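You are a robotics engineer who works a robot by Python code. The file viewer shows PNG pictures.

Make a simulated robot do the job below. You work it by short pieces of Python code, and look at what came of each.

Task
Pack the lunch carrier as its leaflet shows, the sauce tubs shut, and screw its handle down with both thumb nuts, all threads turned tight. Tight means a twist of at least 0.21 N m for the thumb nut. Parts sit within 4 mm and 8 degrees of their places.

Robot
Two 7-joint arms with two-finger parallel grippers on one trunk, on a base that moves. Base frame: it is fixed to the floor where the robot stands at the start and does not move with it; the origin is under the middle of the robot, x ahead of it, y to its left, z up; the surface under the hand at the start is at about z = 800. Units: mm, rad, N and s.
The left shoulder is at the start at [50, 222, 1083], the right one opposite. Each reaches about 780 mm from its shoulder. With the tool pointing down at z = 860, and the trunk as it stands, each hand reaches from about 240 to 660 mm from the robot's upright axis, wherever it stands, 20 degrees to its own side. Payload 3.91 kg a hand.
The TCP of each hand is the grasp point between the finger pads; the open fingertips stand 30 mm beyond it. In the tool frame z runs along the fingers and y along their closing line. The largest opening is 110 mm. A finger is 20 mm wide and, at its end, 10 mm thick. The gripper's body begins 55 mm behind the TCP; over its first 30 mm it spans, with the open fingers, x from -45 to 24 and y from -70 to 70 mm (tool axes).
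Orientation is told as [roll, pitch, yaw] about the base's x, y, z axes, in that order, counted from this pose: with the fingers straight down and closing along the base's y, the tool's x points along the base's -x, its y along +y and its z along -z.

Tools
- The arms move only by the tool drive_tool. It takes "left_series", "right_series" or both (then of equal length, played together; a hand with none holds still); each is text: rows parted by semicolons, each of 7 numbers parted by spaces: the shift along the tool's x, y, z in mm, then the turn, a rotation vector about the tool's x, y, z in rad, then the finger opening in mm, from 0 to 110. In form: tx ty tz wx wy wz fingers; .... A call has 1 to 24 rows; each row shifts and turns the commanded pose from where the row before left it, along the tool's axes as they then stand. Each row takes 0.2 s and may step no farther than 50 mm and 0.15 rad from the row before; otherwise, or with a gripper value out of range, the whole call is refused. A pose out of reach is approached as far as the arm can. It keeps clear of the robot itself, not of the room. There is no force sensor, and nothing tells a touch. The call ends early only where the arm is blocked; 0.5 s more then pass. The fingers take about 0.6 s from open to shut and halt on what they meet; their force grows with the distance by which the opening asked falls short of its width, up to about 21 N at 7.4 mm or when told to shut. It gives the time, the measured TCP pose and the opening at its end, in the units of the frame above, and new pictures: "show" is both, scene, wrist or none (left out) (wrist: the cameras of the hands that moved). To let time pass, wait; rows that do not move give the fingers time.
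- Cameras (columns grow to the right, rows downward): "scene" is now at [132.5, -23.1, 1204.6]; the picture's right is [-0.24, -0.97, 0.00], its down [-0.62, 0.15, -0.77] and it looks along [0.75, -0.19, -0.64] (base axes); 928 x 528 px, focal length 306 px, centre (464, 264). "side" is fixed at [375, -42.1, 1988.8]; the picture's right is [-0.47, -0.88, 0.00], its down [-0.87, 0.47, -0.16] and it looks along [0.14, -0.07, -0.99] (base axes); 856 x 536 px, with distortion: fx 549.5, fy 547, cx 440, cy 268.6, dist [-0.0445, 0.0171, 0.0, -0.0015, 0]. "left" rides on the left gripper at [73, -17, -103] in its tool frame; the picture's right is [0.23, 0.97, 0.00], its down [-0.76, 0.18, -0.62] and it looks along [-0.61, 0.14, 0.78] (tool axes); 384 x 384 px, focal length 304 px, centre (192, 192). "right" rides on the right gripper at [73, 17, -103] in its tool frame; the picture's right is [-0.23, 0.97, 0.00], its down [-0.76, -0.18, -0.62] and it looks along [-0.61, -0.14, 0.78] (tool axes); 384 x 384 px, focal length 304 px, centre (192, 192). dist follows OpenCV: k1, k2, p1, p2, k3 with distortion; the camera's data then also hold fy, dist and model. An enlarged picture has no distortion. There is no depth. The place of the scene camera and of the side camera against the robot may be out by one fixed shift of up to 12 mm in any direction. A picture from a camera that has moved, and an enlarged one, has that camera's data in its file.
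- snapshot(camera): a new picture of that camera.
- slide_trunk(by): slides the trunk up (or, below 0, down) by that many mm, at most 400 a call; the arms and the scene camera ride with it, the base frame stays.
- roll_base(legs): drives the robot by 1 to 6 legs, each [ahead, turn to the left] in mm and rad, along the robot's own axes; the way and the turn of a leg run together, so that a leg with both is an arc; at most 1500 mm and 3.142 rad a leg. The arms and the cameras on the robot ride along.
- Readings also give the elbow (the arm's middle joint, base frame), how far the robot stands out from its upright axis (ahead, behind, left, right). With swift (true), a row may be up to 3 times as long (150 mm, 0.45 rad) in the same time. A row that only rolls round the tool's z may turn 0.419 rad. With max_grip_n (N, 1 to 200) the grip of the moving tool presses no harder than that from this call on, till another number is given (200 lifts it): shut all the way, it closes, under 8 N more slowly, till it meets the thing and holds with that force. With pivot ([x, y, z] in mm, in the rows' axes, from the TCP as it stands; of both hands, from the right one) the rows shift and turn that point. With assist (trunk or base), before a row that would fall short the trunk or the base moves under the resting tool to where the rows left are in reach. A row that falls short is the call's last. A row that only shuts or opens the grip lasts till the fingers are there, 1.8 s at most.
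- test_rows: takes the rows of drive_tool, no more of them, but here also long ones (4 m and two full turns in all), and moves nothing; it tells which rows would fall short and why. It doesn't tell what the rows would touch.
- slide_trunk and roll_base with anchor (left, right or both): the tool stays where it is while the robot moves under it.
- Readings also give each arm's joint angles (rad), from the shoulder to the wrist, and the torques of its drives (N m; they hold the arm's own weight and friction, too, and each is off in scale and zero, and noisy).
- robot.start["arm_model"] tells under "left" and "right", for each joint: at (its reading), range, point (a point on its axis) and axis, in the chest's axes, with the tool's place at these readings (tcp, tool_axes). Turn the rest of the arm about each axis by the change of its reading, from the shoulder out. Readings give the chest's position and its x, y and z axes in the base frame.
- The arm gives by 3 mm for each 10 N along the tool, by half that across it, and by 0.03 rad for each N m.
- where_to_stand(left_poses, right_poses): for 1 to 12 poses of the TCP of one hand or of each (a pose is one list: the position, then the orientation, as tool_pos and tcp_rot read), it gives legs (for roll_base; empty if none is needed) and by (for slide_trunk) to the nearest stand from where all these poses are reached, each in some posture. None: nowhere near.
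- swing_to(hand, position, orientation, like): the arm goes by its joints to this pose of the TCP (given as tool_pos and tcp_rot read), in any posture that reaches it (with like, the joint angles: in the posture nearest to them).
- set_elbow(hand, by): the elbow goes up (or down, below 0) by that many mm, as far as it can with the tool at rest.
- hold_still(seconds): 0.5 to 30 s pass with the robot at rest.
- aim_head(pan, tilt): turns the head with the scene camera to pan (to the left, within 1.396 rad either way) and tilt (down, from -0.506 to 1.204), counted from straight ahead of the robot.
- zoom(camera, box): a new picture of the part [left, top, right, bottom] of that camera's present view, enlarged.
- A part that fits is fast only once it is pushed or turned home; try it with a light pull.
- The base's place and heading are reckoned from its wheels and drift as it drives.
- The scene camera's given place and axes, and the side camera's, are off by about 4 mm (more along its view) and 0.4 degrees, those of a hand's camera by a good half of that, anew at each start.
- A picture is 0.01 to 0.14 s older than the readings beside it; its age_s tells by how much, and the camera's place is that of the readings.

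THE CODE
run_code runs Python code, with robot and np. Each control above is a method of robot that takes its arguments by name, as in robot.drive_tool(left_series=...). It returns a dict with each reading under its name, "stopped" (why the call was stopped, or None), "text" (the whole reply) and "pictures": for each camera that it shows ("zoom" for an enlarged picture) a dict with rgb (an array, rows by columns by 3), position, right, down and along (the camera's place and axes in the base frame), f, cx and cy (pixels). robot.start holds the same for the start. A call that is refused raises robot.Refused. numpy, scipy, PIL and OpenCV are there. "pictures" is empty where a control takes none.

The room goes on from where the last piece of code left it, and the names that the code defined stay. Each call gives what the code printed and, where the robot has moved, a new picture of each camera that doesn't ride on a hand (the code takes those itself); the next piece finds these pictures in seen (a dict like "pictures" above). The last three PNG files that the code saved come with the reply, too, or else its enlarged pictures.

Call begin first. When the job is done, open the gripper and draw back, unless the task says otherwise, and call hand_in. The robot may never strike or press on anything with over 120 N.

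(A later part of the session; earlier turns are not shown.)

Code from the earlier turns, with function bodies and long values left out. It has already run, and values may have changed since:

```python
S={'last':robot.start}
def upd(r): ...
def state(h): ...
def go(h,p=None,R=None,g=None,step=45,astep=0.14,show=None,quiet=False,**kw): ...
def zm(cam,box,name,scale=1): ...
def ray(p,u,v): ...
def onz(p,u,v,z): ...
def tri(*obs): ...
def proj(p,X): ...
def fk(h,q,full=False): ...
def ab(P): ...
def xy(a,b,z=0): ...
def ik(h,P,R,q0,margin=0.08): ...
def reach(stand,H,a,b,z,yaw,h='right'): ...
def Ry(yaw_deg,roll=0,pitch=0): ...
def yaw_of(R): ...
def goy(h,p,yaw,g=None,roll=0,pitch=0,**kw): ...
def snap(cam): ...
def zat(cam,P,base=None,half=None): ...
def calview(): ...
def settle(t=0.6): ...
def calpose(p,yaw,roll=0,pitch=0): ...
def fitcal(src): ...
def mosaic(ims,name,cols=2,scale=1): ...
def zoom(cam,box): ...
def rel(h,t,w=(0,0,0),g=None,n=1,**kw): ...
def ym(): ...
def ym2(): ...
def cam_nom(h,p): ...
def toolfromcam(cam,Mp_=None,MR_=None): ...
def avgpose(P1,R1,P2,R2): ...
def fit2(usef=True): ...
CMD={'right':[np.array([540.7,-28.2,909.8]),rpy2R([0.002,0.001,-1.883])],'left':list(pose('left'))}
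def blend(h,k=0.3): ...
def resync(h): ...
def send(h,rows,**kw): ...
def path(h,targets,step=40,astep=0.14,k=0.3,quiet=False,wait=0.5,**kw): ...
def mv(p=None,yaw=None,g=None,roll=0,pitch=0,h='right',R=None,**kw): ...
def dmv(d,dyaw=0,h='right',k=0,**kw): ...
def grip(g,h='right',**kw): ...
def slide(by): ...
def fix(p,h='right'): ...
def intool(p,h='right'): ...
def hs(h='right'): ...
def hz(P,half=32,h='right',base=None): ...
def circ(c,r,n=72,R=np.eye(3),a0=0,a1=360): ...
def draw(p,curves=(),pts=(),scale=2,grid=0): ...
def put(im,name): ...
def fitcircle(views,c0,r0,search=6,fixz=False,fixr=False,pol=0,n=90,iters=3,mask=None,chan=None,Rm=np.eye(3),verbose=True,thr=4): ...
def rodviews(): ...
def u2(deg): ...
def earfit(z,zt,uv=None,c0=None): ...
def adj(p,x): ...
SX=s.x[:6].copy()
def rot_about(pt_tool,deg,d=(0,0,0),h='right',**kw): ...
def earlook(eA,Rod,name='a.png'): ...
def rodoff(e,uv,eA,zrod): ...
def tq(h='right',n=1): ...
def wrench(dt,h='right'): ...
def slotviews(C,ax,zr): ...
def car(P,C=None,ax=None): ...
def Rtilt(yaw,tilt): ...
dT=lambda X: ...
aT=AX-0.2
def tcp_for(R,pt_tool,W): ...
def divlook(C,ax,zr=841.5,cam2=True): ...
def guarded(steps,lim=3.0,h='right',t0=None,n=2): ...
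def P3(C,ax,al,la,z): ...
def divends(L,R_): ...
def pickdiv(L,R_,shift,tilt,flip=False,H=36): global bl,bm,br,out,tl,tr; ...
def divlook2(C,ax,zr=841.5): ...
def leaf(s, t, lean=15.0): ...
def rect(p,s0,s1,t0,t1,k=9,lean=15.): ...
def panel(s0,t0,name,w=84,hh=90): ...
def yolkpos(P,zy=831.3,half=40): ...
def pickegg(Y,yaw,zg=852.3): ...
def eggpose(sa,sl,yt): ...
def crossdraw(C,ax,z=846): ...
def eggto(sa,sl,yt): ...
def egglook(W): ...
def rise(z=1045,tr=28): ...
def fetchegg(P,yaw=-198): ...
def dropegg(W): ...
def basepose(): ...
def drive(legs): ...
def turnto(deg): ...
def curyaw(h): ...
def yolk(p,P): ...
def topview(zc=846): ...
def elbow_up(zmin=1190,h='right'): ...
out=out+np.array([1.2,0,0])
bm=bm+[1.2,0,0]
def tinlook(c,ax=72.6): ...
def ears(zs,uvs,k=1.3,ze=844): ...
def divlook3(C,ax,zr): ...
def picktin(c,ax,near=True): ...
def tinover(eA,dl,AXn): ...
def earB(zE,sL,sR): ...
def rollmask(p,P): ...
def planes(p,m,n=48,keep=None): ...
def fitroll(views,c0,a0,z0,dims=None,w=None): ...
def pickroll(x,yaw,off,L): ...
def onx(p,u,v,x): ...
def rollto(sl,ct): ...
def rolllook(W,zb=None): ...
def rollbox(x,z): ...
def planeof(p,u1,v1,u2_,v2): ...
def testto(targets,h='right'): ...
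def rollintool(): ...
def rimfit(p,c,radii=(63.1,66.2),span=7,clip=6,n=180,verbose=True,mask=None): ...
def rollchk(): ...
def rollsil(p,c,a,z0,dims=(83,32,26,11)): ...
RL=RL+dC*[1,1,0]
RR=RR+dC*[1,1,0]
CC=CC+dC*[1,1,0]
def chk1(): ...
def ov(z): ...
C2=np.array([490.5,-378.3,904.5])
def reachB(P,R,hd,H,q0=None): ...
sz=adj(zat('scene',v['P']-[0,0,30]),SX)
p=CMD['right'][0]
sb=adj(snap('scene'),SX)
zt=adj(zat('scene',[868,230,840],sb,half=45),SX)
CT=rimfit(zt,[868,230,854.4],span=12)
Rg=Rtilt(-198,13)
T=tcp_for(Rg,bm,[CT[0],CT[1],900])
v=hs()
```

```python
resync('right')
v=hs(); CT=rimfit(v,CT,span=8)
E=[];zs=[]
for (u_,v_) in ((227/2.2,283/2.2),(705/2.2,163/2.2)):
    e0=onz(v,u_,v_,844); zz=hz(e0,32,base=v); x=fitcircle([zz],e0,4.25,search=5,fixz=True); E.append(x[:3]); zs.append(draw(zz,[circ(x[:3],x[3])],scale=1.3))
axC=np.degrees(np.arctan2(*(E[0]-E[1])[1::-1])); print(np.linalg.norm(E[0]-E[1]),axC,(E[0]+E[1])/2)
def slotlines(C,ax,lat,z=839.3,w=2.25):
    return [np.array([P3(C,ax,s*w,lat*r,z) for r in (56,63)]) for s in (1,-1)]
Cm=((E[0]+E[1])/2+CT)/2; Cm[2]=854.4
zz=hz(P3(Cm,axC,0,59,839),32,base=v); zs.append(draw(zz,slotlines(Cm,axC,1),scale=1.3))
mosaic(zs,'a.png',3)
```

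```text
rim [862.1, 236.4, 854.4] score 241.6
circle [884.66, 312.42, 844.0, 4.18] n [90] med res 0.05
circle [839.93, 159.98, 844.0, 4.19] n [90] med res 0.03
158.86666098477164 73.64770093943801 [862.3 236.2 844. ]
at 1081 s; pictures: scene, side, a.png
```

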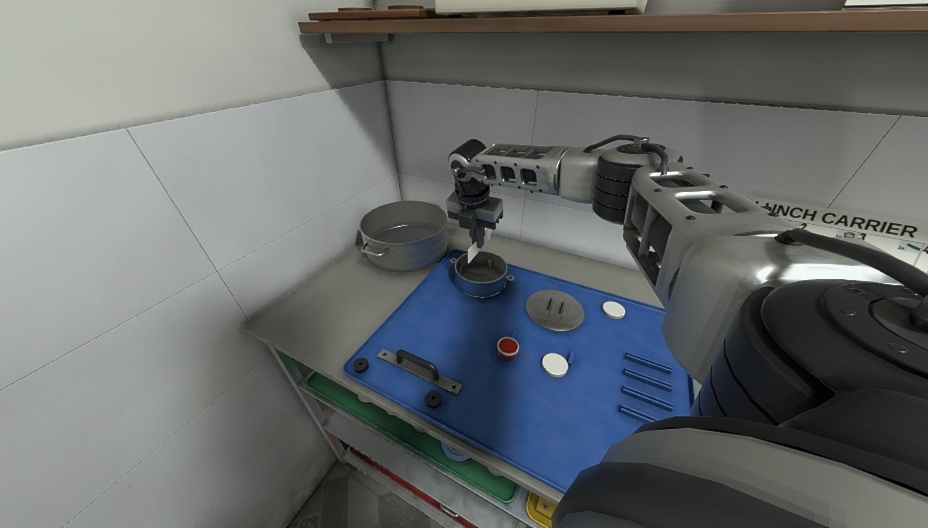

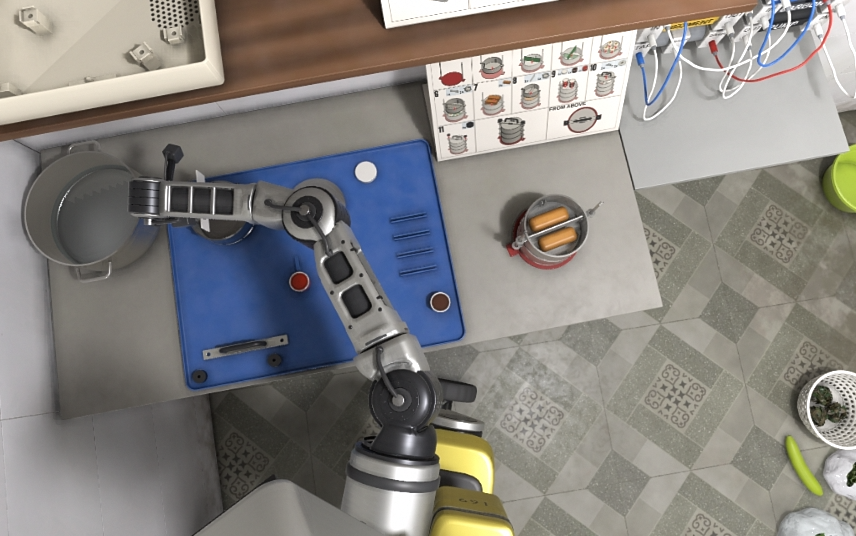

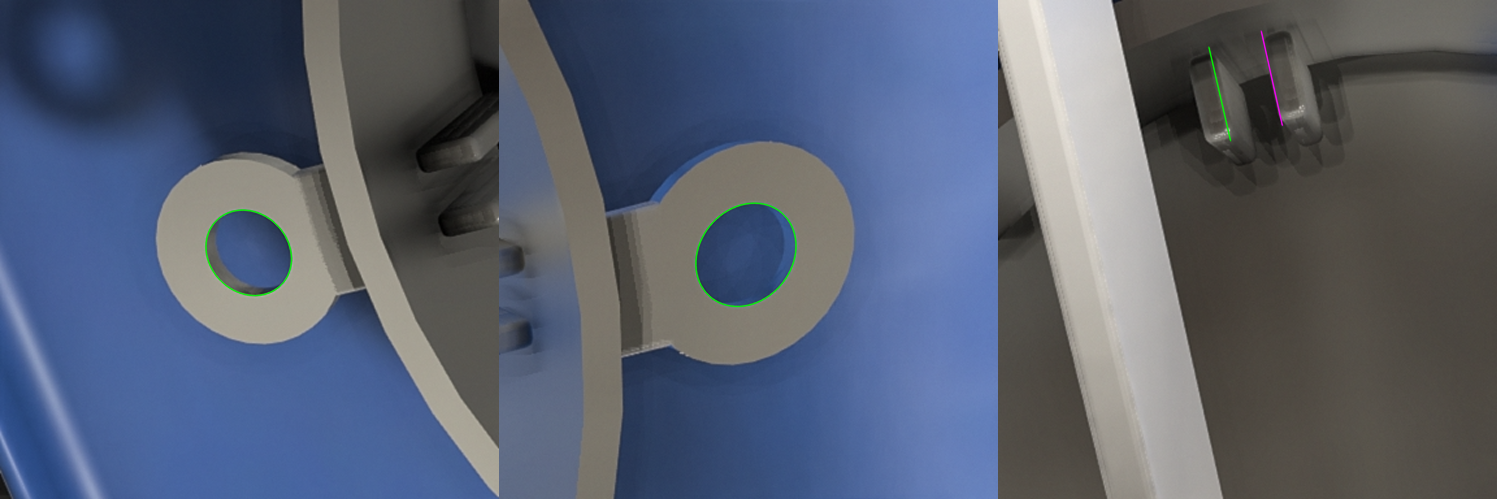

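```python
CT=Cm.copy(); Rg=Rtilt(axC-270,13)
mv(tcp_for(Rg,bm,[CT[0],CT[1],880]),R=Rg,step=12,quiet=True)
mv(tcp_for(Rg,bm,[CT[0],CT[1],860]),R=Rg,step=10)
def divC(show=True):
    v=hs(); C=rimfit(v,CT,span=2.5,verbose=False); E=[]
    for s in (1,-1):
        e0=P3(C,axC,s*79.5,0,844); zz=hz(e0,32,base=v)
        try:
            x=fitcircle([zz],e0,4.2,search=5,fixz=True,verbose=False); E.append(x)
        except Exception as ex: pass
    ax=axC
    if len(E)==2 and abs(np.linalg.norm(E[0][:3]-E[1][:3])-159)<1.5:
        ax=np.degrees(np.arctan2(*(E[0]-E[1])[1::-1])); Ce=(E[0]+E[1])[:3]/2; print('ears',Ce,round(ax,2),round(np.linalg.norm(E[0][:3]-E[1][:3]),1))
    Wd=v['P']+out@v['R'].T
    print('rim',C,'far end',car(Wd[3],C,ax).tolist(),'near end',car(Wd[2],C,ax).tolist())
    sz=adj(zat('scene',[C[0],C[1],850],half=40),SX)
    mosaic([draw(v,[circ(C,66.2),Wd],scale=1.8),draw(sz,scale=1.31)[:,200:1050]],'a.png'); return car(Wd[3],C,ax),car(Wd[2],C,ax)
f_,n_=divC()
```

```text
right pos [846.0, 238.8, 910.3] rot [-0.002, 0.227, 2.858] gap 1.3 t=1083.8
ears [862.3 236.9 844. ] 73.71 159.7
rim [862.3 236.8 854.4] far end [-1.54, 60.54, 860.32] near end [-1.68, -60.04, 860.14]
at 1084 s; pictures: scene, side, a.png
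```

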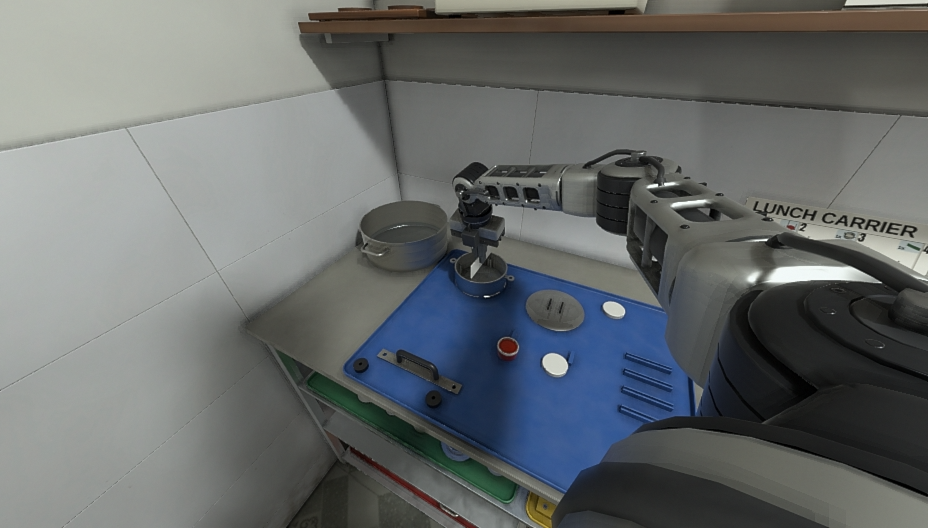

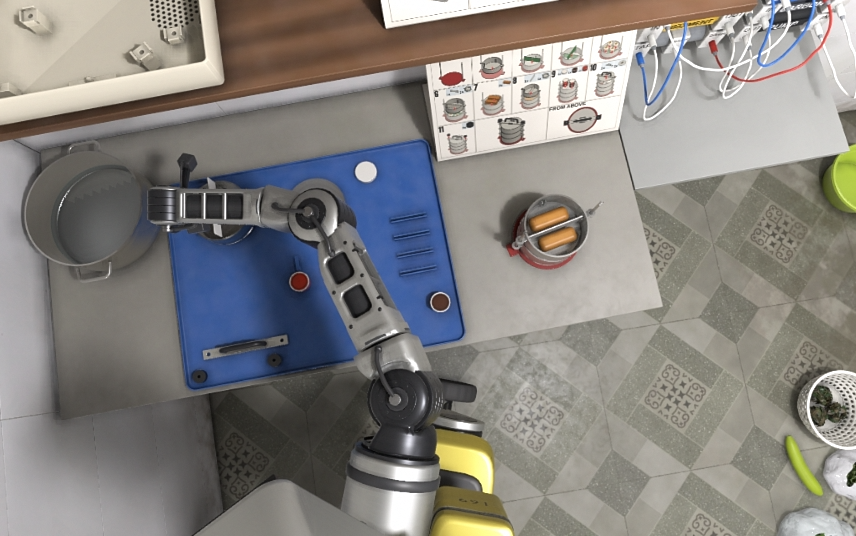

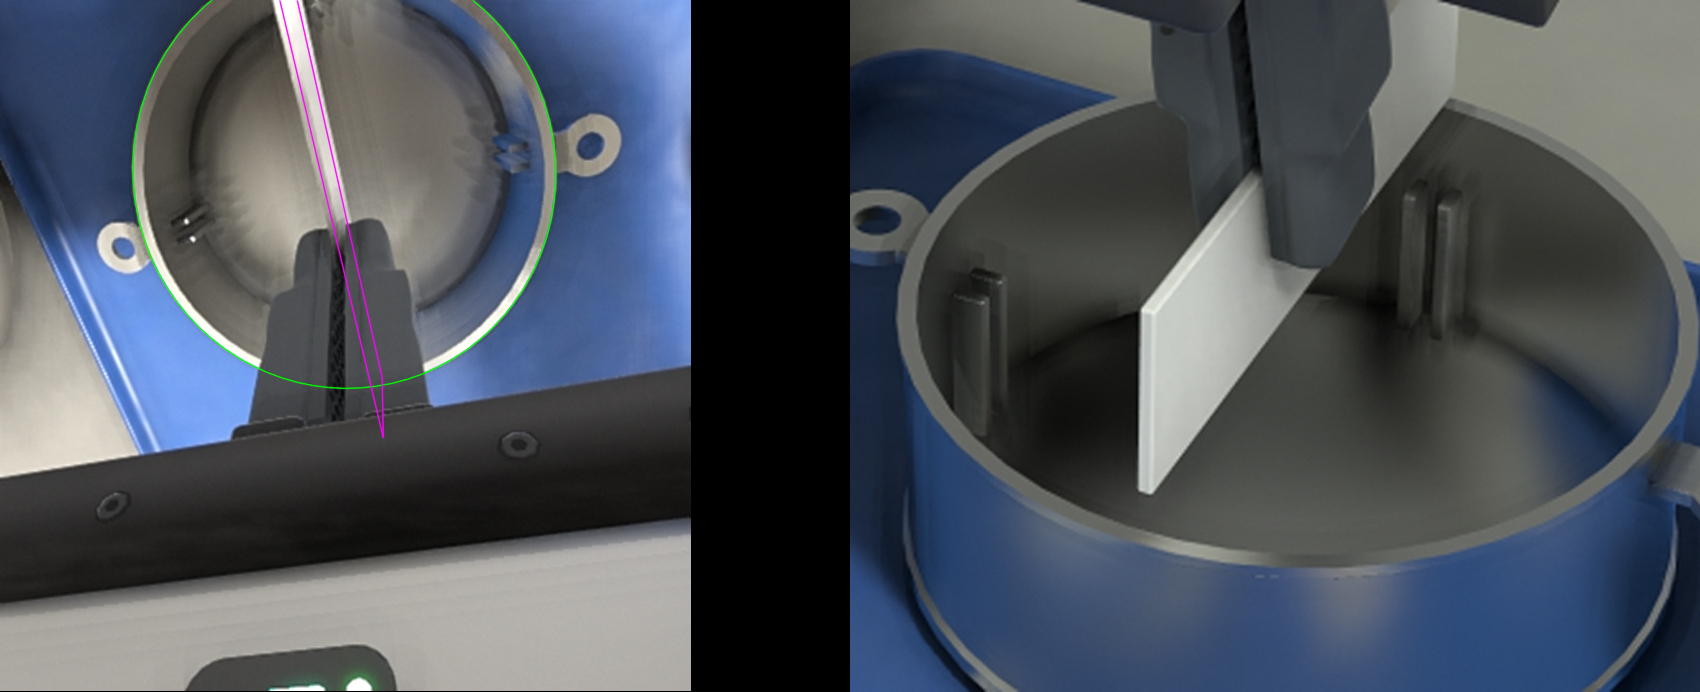

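```python
dmv(1.3*u2(axC)+[0,0,-8],step=6)
f_,n_=divC()
e=(f_+n_)/2
if abs(e[0])>0.4:
    dmv(-0.7*e[0]*u2(axC)+[0,0,-3],step=6); f_,n_=divC()
z0=(f_[2]+n_[2])/2; slide(842-z0); f_,n_=divC()
```

```text
right pos [845.8, 239.2, 903.1] rot [-0.002, 0.227, 2.858] gap 1.3 t=1085.0
ears [861.7 236.7 844. ] 73.68 160.3
rim [861.8 236.5 854.4] far end [-1.1, 60.22, 852.43] near end [-1.29, -60.35, 852.35]
right pos [845.9, 241.0, 899.8] rot [-0.002, 0.227, 2.858] gap 1.3 t=1086.0
ears [861.8 236.9 844. ] 73.63 159.5
rim [861.9 236.9 854.4] far end [-0.24, 59.66, 849.55] near end [-0.44, -60.92, 849.35]
ears [862.  236.1 844. ] 73.64 160.0
rim [861.9 236.  854.4] far end [-0.35, 60.14, 842.63] near end [-0.51, -60.44, 842.52]
at 1087 s; pictures: scene, side, a.png
```

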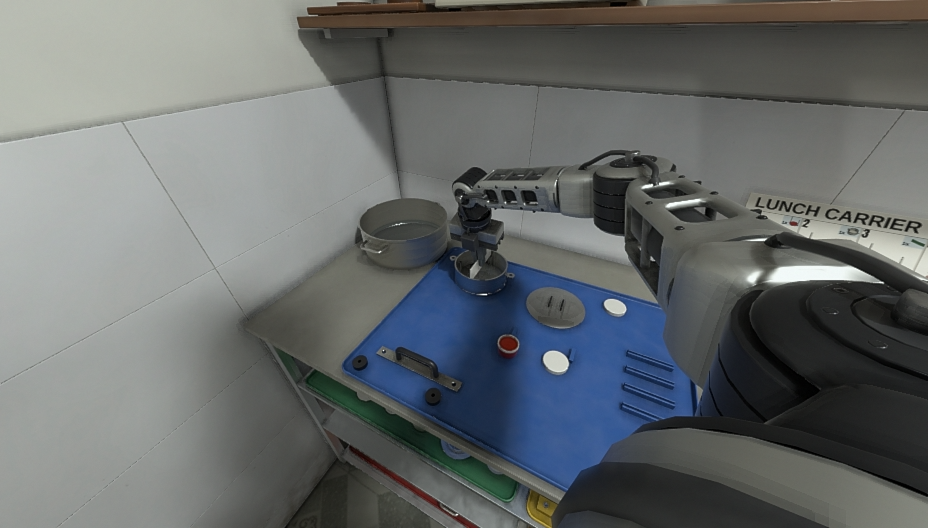

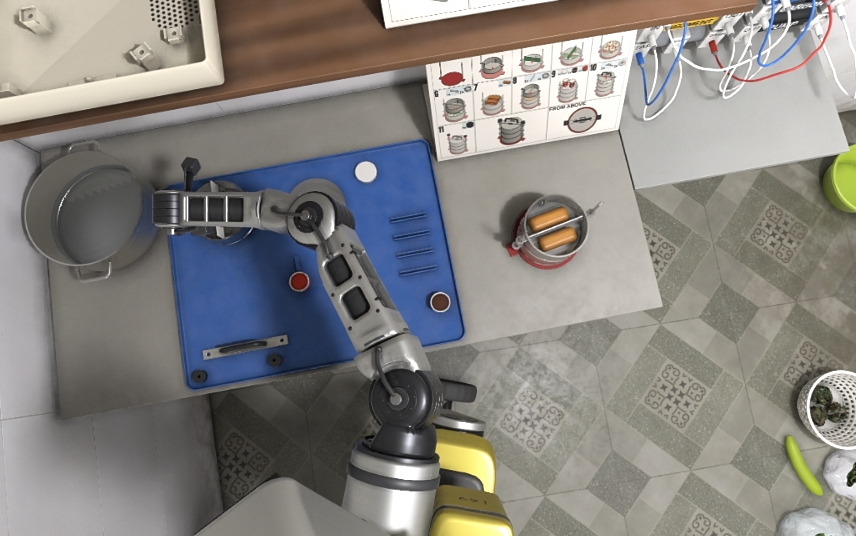

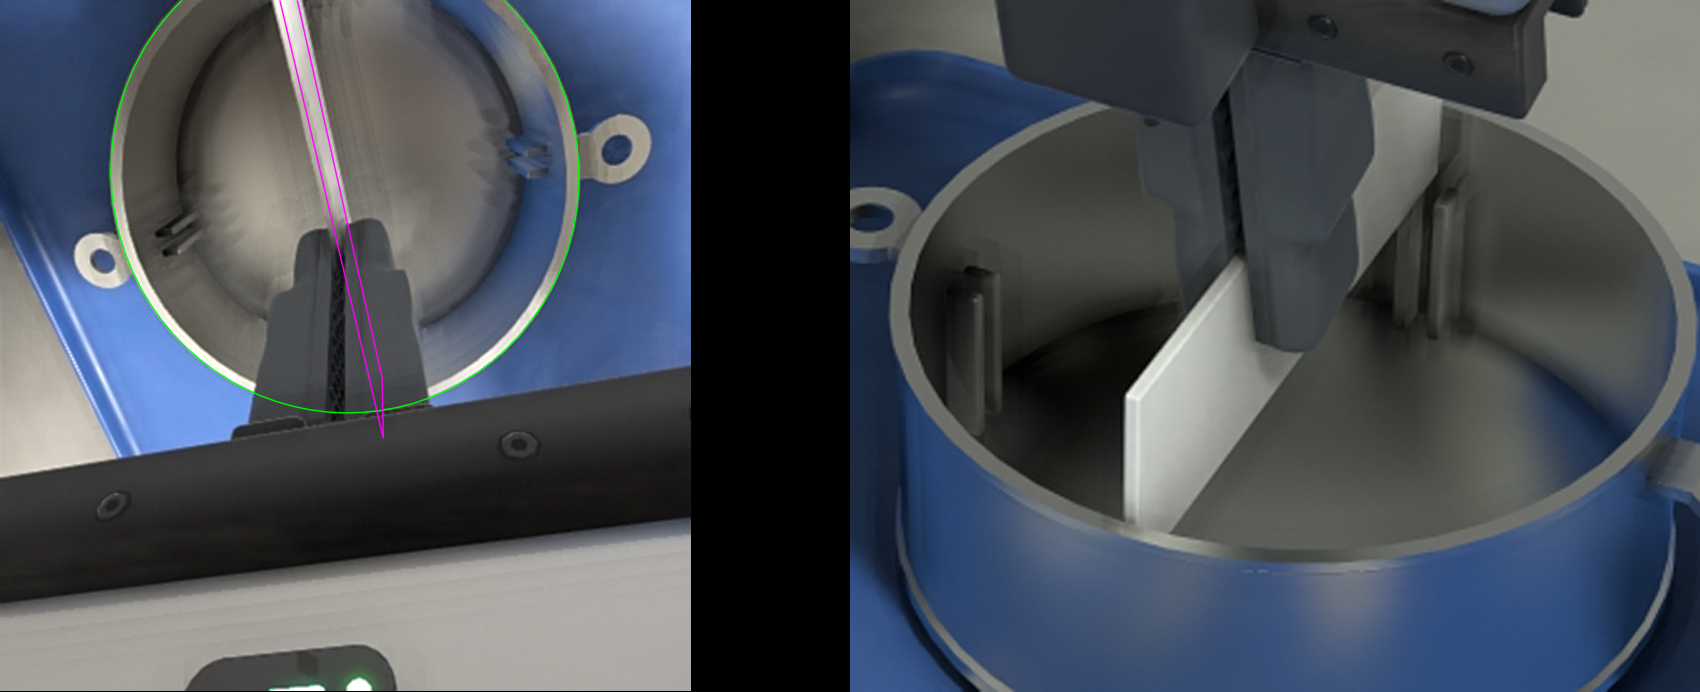

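```python
tot,hit,t0=guarded([2.5,1.5,1.5,2,3],lim=3.0)
f_,n_=divC()
```

```text
down 2.5 z 889.7 F [-0.4 -0.5  0.5]
  down 4.0 z 887.9 F [-0.1 -0.3 -0.2]
  down 5.5 z 886.4 F [-0.2 -0.2  0. ]
  down 7.5 z 885.0 F [ 0.2  0.5 -1. ]
  down 10.5 z 881.5 F [-0.2 -0.3  0.4]
ears [862.4 236.5 844. ] 73.72 160.2
rim [862.6 236.4 854.4] far end [-0.34, 60.1, 831.85] near end [-0.5, -60.48, 831.71]
at 1097 s; pictures: scene, side, a.png
```

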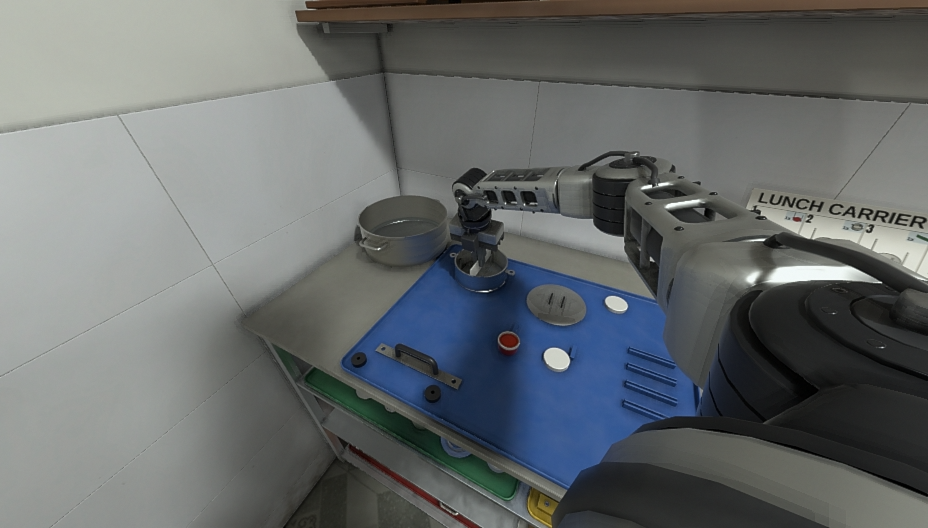

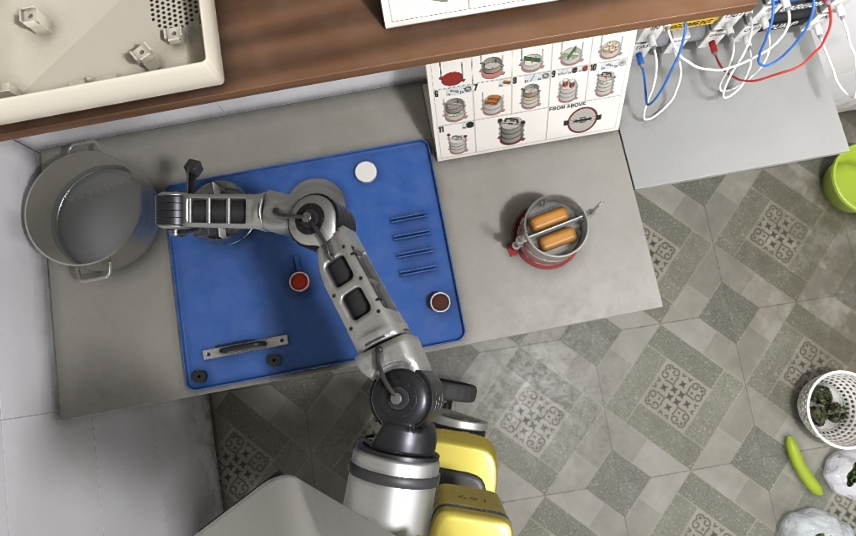

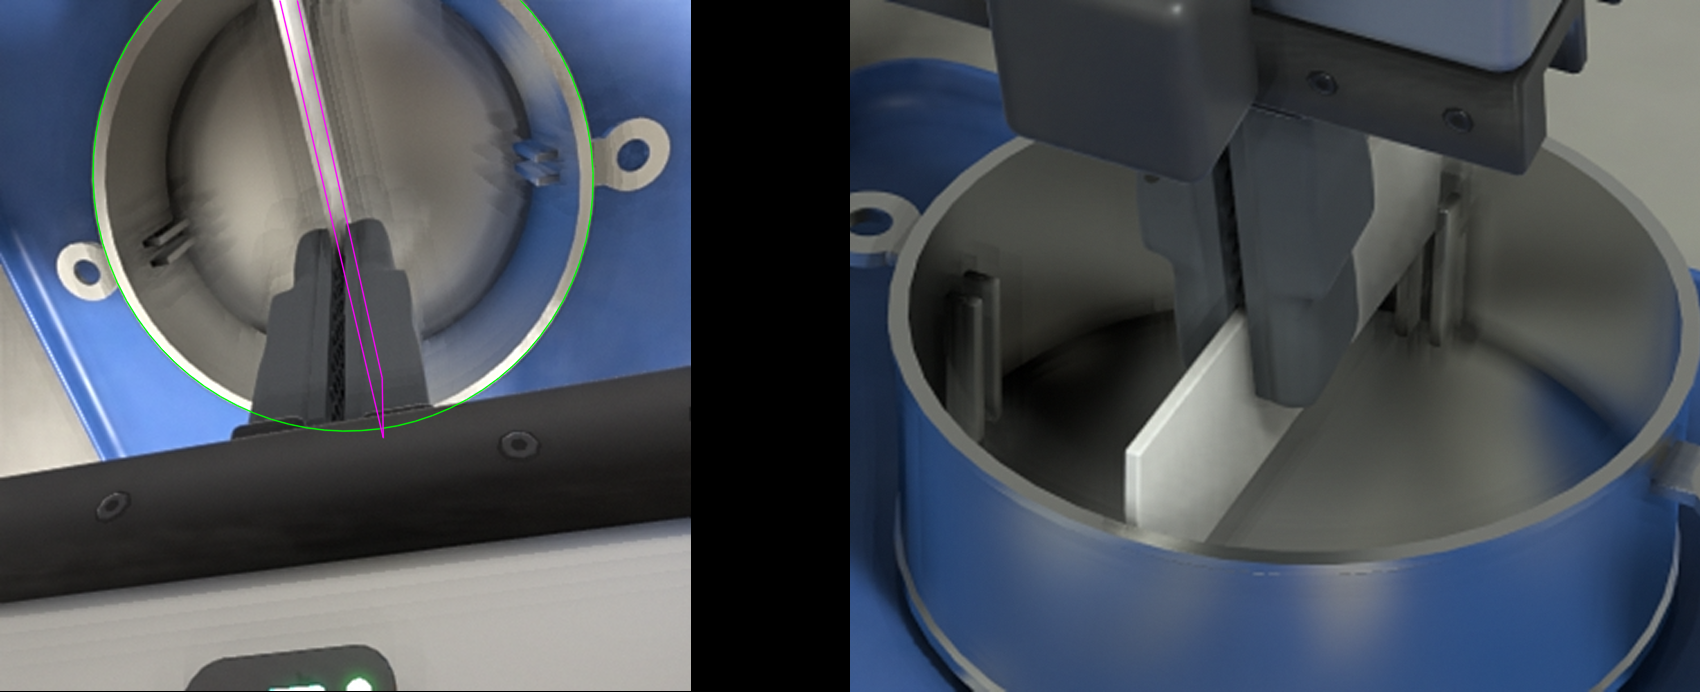

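```python
tot,hit,t0=guarded([8,7,5,2,1.2,1,1,1],lim=2.5,t0=t0)
f_,n_=divC()
```

```text
down 8.0 z 874.0 F [ 0.  -0.5 -0.1]
  down 15.0 z 867.5 F [ 0.  -0.1 -0.3]
  down 20.0 z 861.8 F [-0.  -0.  -0.4]
  down 22.0 z 860.0 F [ 0.7  0.5 -1.1]
  down 23.2 z 859.3 F [ 0.1 -0.8  0.3]
  down 24.2 z 859.0 F [1.1 0.2 1.8]
  down 25.2 z 859.0 F [ 0.5 -0.5  4.4]
ears [861.8 236.4 844. ] 73.71 158.6
rim [861.6 236.1 854.4] far end [0.35, 60.13, 808.93] near end [0.24, -60.45, 808.87]
at 1109 s; pictures: scene, side, a.png
```

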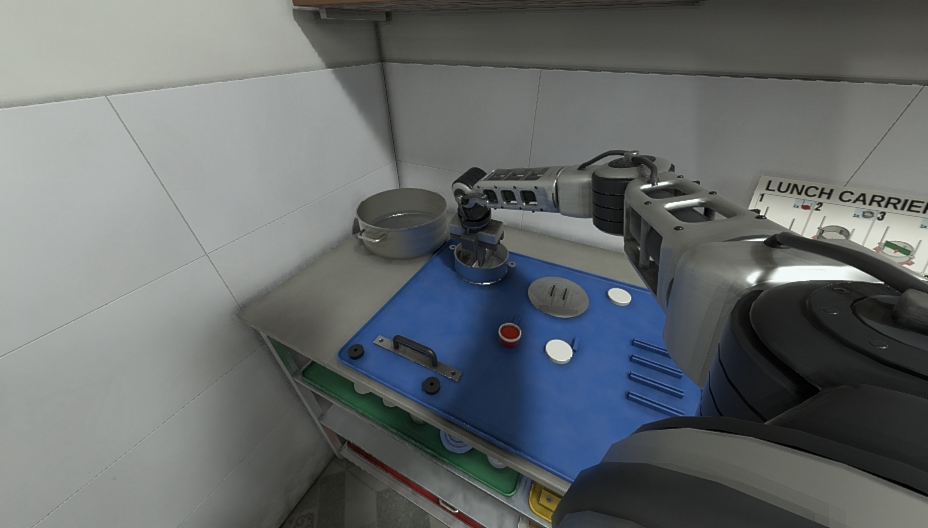

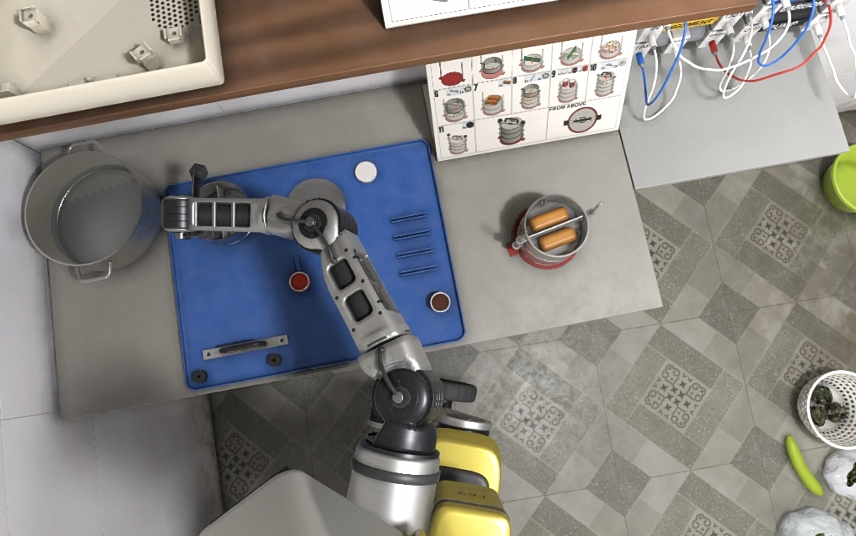

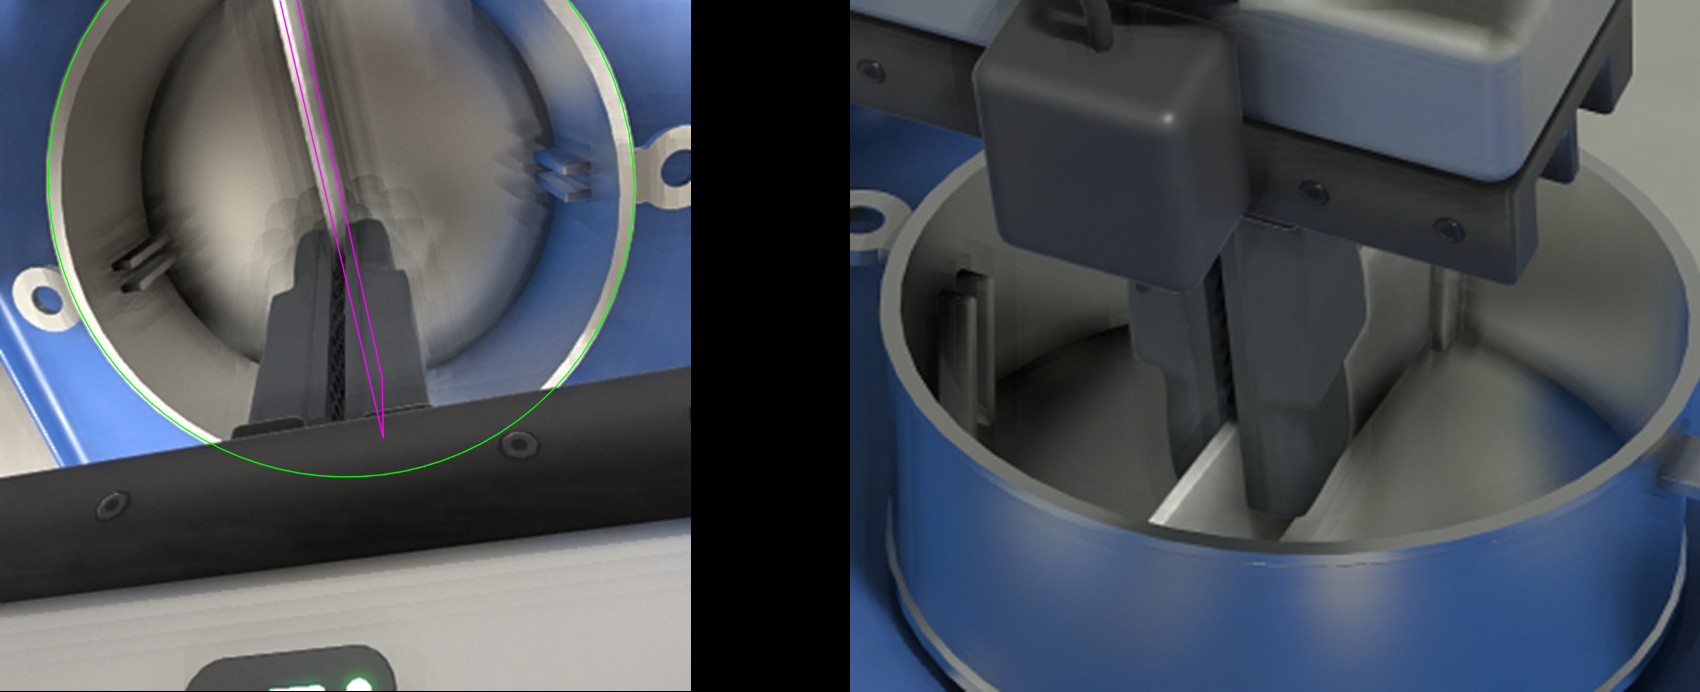

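```python
slide(1.2)
grip(14)
slide(50)
p=CMD['right'][0]
mv(P3(CT,axC,0,-5,960),R=Rtilt(axC-270,13),g=50,step=20)
v=hs(); C=rimfit(v,CT,span=3); E=[]; ims=[]
for s in (1,-1):
    e0=P3(C,axC,s*79.5,0,844); zz=hz(e0,32,base=v); E.append(fitcircle([zz],e0,4.2,search=5,fixz=True))
axC=np.degrees(np.arctan2(*(E[0]-E[1])[1::-1])); CT=((E[0]+E[1])[:3]/2+C)/2; CT[2]=854.4; print(CT,axC)
for s in (1,-1):
    zz=hz(P3(CT,axC,0,s*59,842),32,base=v); ims.append(draw(zz,[np.array([P3(CT,axC,0,l,843.9) for l in (-60.3,60.3)])],scale=1.5))
mosaic([draw(v,scale=1.5)]+ims,'a.png',3)
```

```text
gap 13.8
right pos [856.8, 236.2, 960.2] rot [-0.002, 0.227, 2.858] gap 49.4 t=1114.8
rim [861.8, 237.3, 854.4] score 280.9
circle [884.0, 313.53, 844.0, 4.18] n [90] med res 0.02
circle [839.4, 160.95, 844.0, 4.19] n [90] med res 0.02
[861.7 237.3 854.4] 73.70658022422329
at 1115 s; pictures: scene, side, a.png
```

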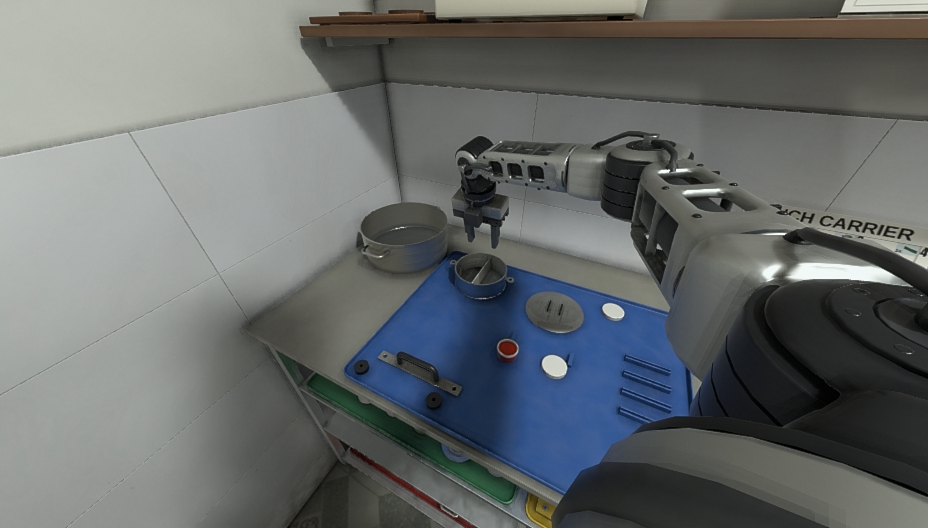

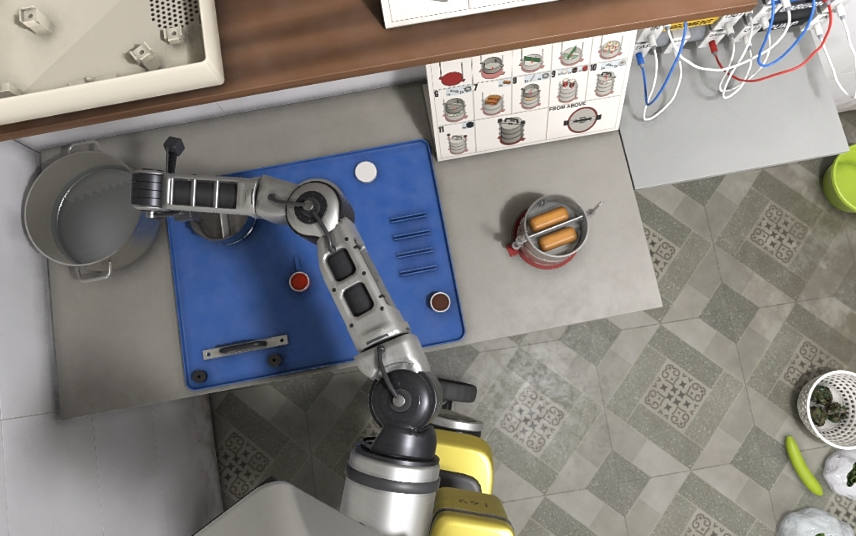

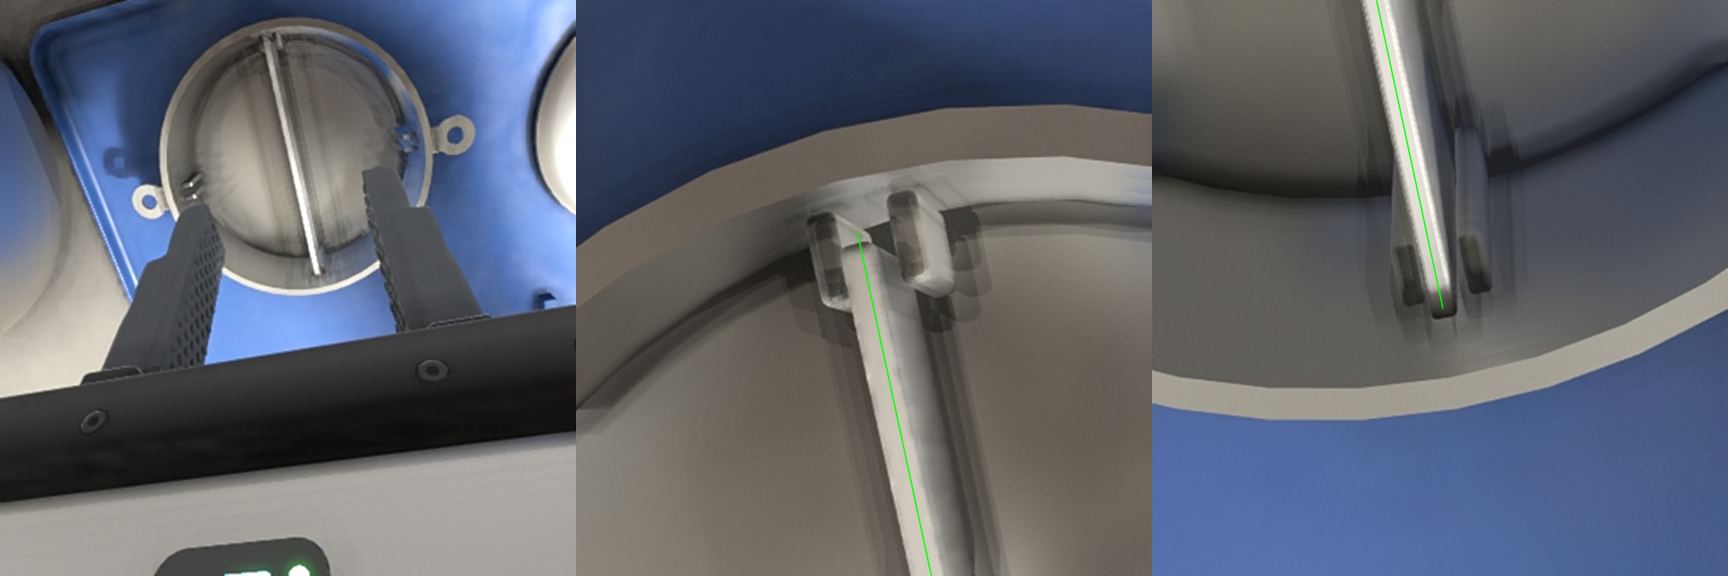

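```python
eA,dl=picktin(CT,axC,near=True)
print(eA,dl,S['last']['right_joint angles'],S['last']['right_elbow'])
```

```text
right pos [802.3, 215.5, 895.8] rot [0.003, 0.006, 1.92] gap 25.7 t=1119.0
off [-1.5  0.1  0. ]
right pos [800.0, 214.9, 853.4] rot [0.003, 0.006, 1.92] gap 25.7 t=1120.8
gap 11.5
gap 4.3
tcp [800.9 214.6 854.3] ear depth 10.336765927609804 yaw 109.87783118156612 delta 36.171250957342835
right pos [800.8, 213.1, 878.7] rot [0.008, 0.003, 1.92] gap 4.3 t=1124.5
circle [64.1, -17.57, 10.34, 4.2] n [42] med res 0.31
circle [64.1, -17.65, 10.34, 4.13] n [43] med res 0.2
dist 79.27499497420473 delta 36.045091053078615
[ 64.1 -17.7  10.3] 36.045091053078615 [1.251, 1.066, -1.571, 1.133, -1.593, 1.26, 2.218] [637.9, -2.6, 1157.0]
at 1125 s; pictures: scene, side, a.png
```

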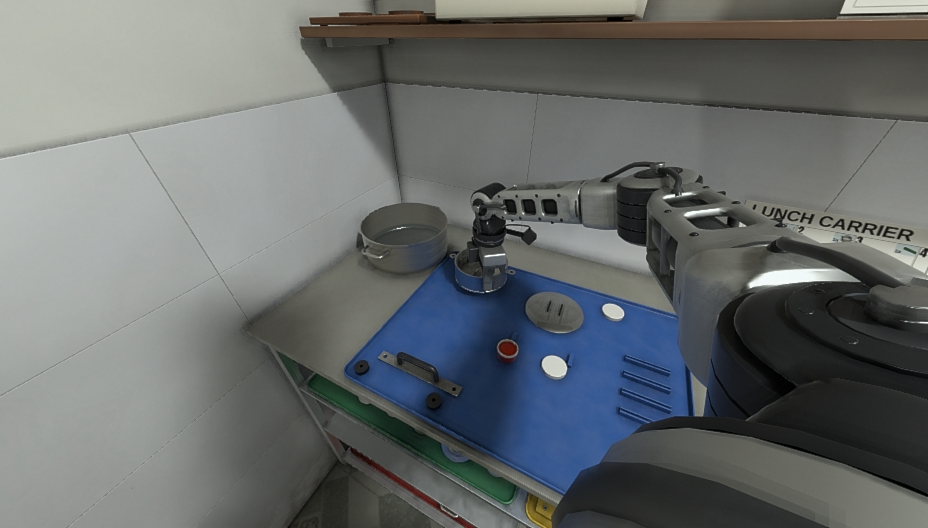

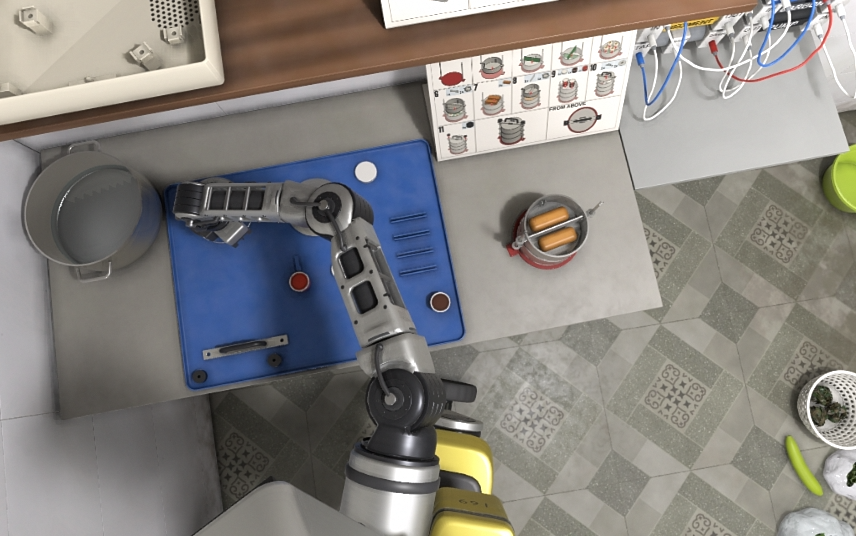

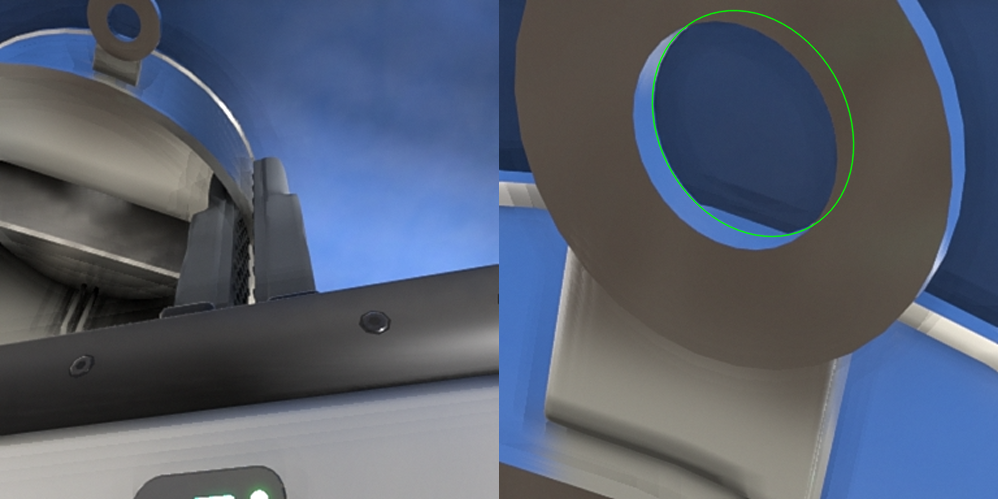

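```python
def earfit(e,c0,r=4.2):
    q=dict(intool(e)); a=q['rgb'].astype(np.float32); m=np.clip((a[...,2]-a[...,0])*4+60,0,160); q['rgb']=np.dstack([m]*3)
    x=fitcircle([q],c0,r,search=6,fixz=True); return x
v=hs(); e=hz(v['P']+v['R']@eA,32,base=v)
c0=onz(intool(e),236/1.3,135/1.3,eA[2]); x=earfit(e,c0)
eA=x[:3]; d=eA-[0,-64.3,0]; dl=np.degrees(np.arctan2(d[1],d[0])); print('dist',np.hypot(*d[:2]),'delta',dl)
im1=draw(intool(e),[circ(eA,4.2)],scale=1.3)
p=CMD['right'][0]; mv([p[0],p[1],960],step=20,quiet=True)
mv([700,230,1000],-200,step=25,astep=0.1,quiet=True)
mv([610,250,1050],-100,step=25,astep=0.1,quiet=True)
mv([600,250,1070],-20,step=25,astep=0.1)
print(S['last']['right_joint angles'],S['last']['right_elbow'])
v=hs(); e=hz(v['P']+v['R']@eA,32,base=v)
mosaic([im1,draw(intool(e),[circ(eA,4.2)],scale=1.3)],'a.png')
```

```text
circle [63.84, -18.6, 10.34, 4.31] n [90] med res 0.24
dist 78.51098085694103 delta 35.59842952776102
right pos [602.6, 249.3, 1071.7] rot [0.003, 0.004, -0.35] gap 4.3 t=1137.4
[1.499, 1.189, -1.316, 2.026, -1.511, 1.749, -1.025] [636.4, -35.5, 1209.0]
at 1137 s; pictures: scene, side, a.png
```

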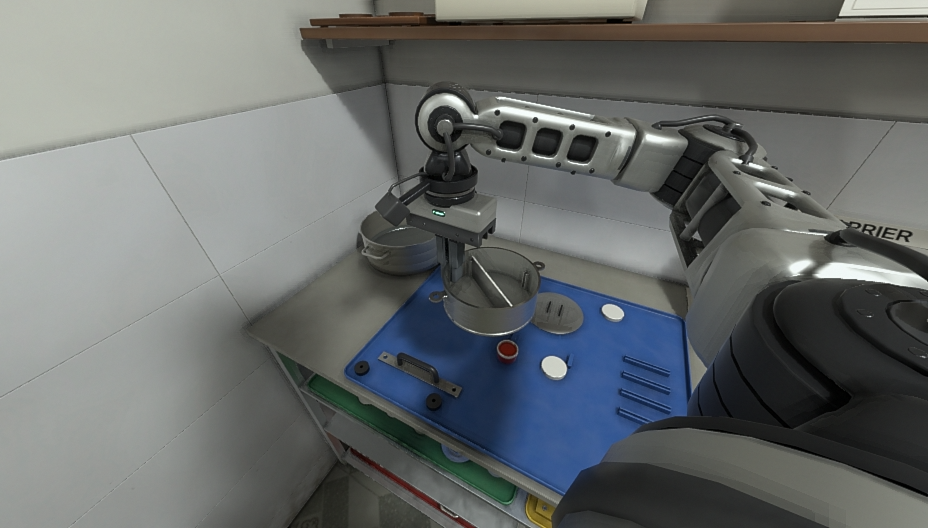

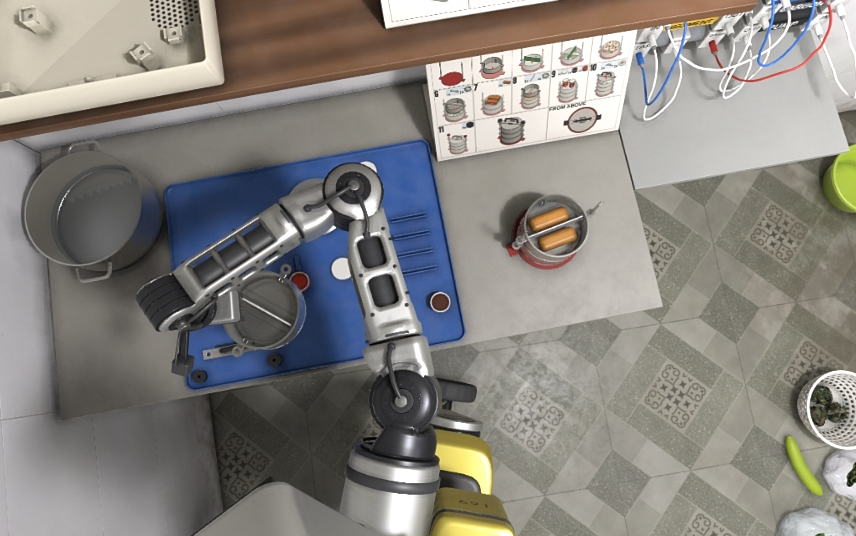

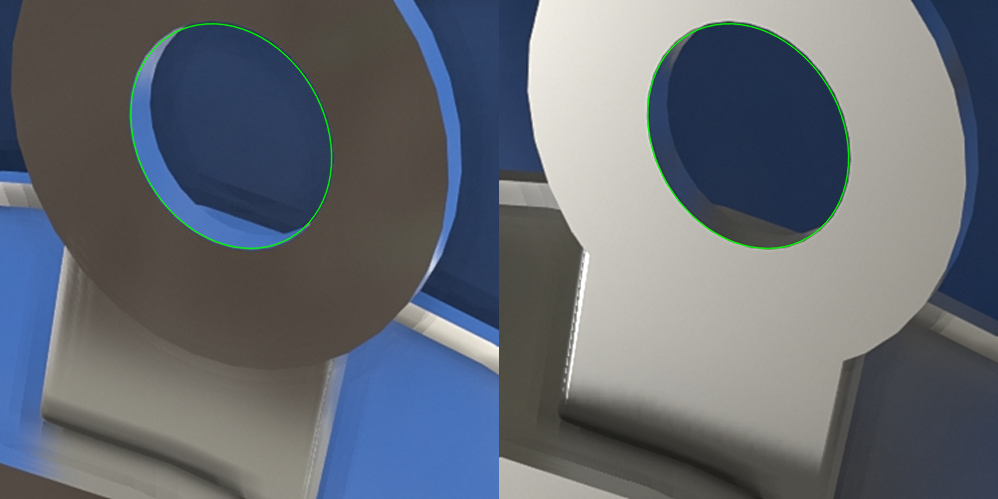

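```python
turnto(0)
r=upd(robot.aim_head(pan=-0.55,tilt=0.75)); settle(0.5); resync('right')
sb=adj(snap('scene'),SX); sz=adj(zat('scene',P3(C2,aT,0,0,920),sb,half=85),SX); xb=rimfit(sz,C2,span=5)
qa=adj(zat('scene',RL,sb,half=20),SX); qb=adj(zat('scene',RR,sb,half=20),SX)
mosaic([draw(sz,[circ(xb,66.2)],[RL,RR],scale=1)[:,200:728],draw(qa,pts=[RL],scale=1)[:,200:728],draw(qb,pts=[RR],scale=1)[:,200:728]],'a.png',3)
print(RL,RR,CC,C2,S['last']['chest position'])
```

```text
base [138.  116.1   0. ] -0.11 right pos [520.4, -174.9, 1070.3] rot [0.004, 0.0, -1.277] gap 4.3 t=1140.9 [313.4, -375.2, 1206.5]
rim [491.5, -377.7, 904.5] score 147.7
[ 499.3 -300.   978.2] [ 481.  -457.5  978.2] [ 490.2 -378.7  978.2] [ 490.5 -378.3  904.5] [137.1, 118.0, 1211.6]
at 1143 s; pictures: scene, side, a.png
```

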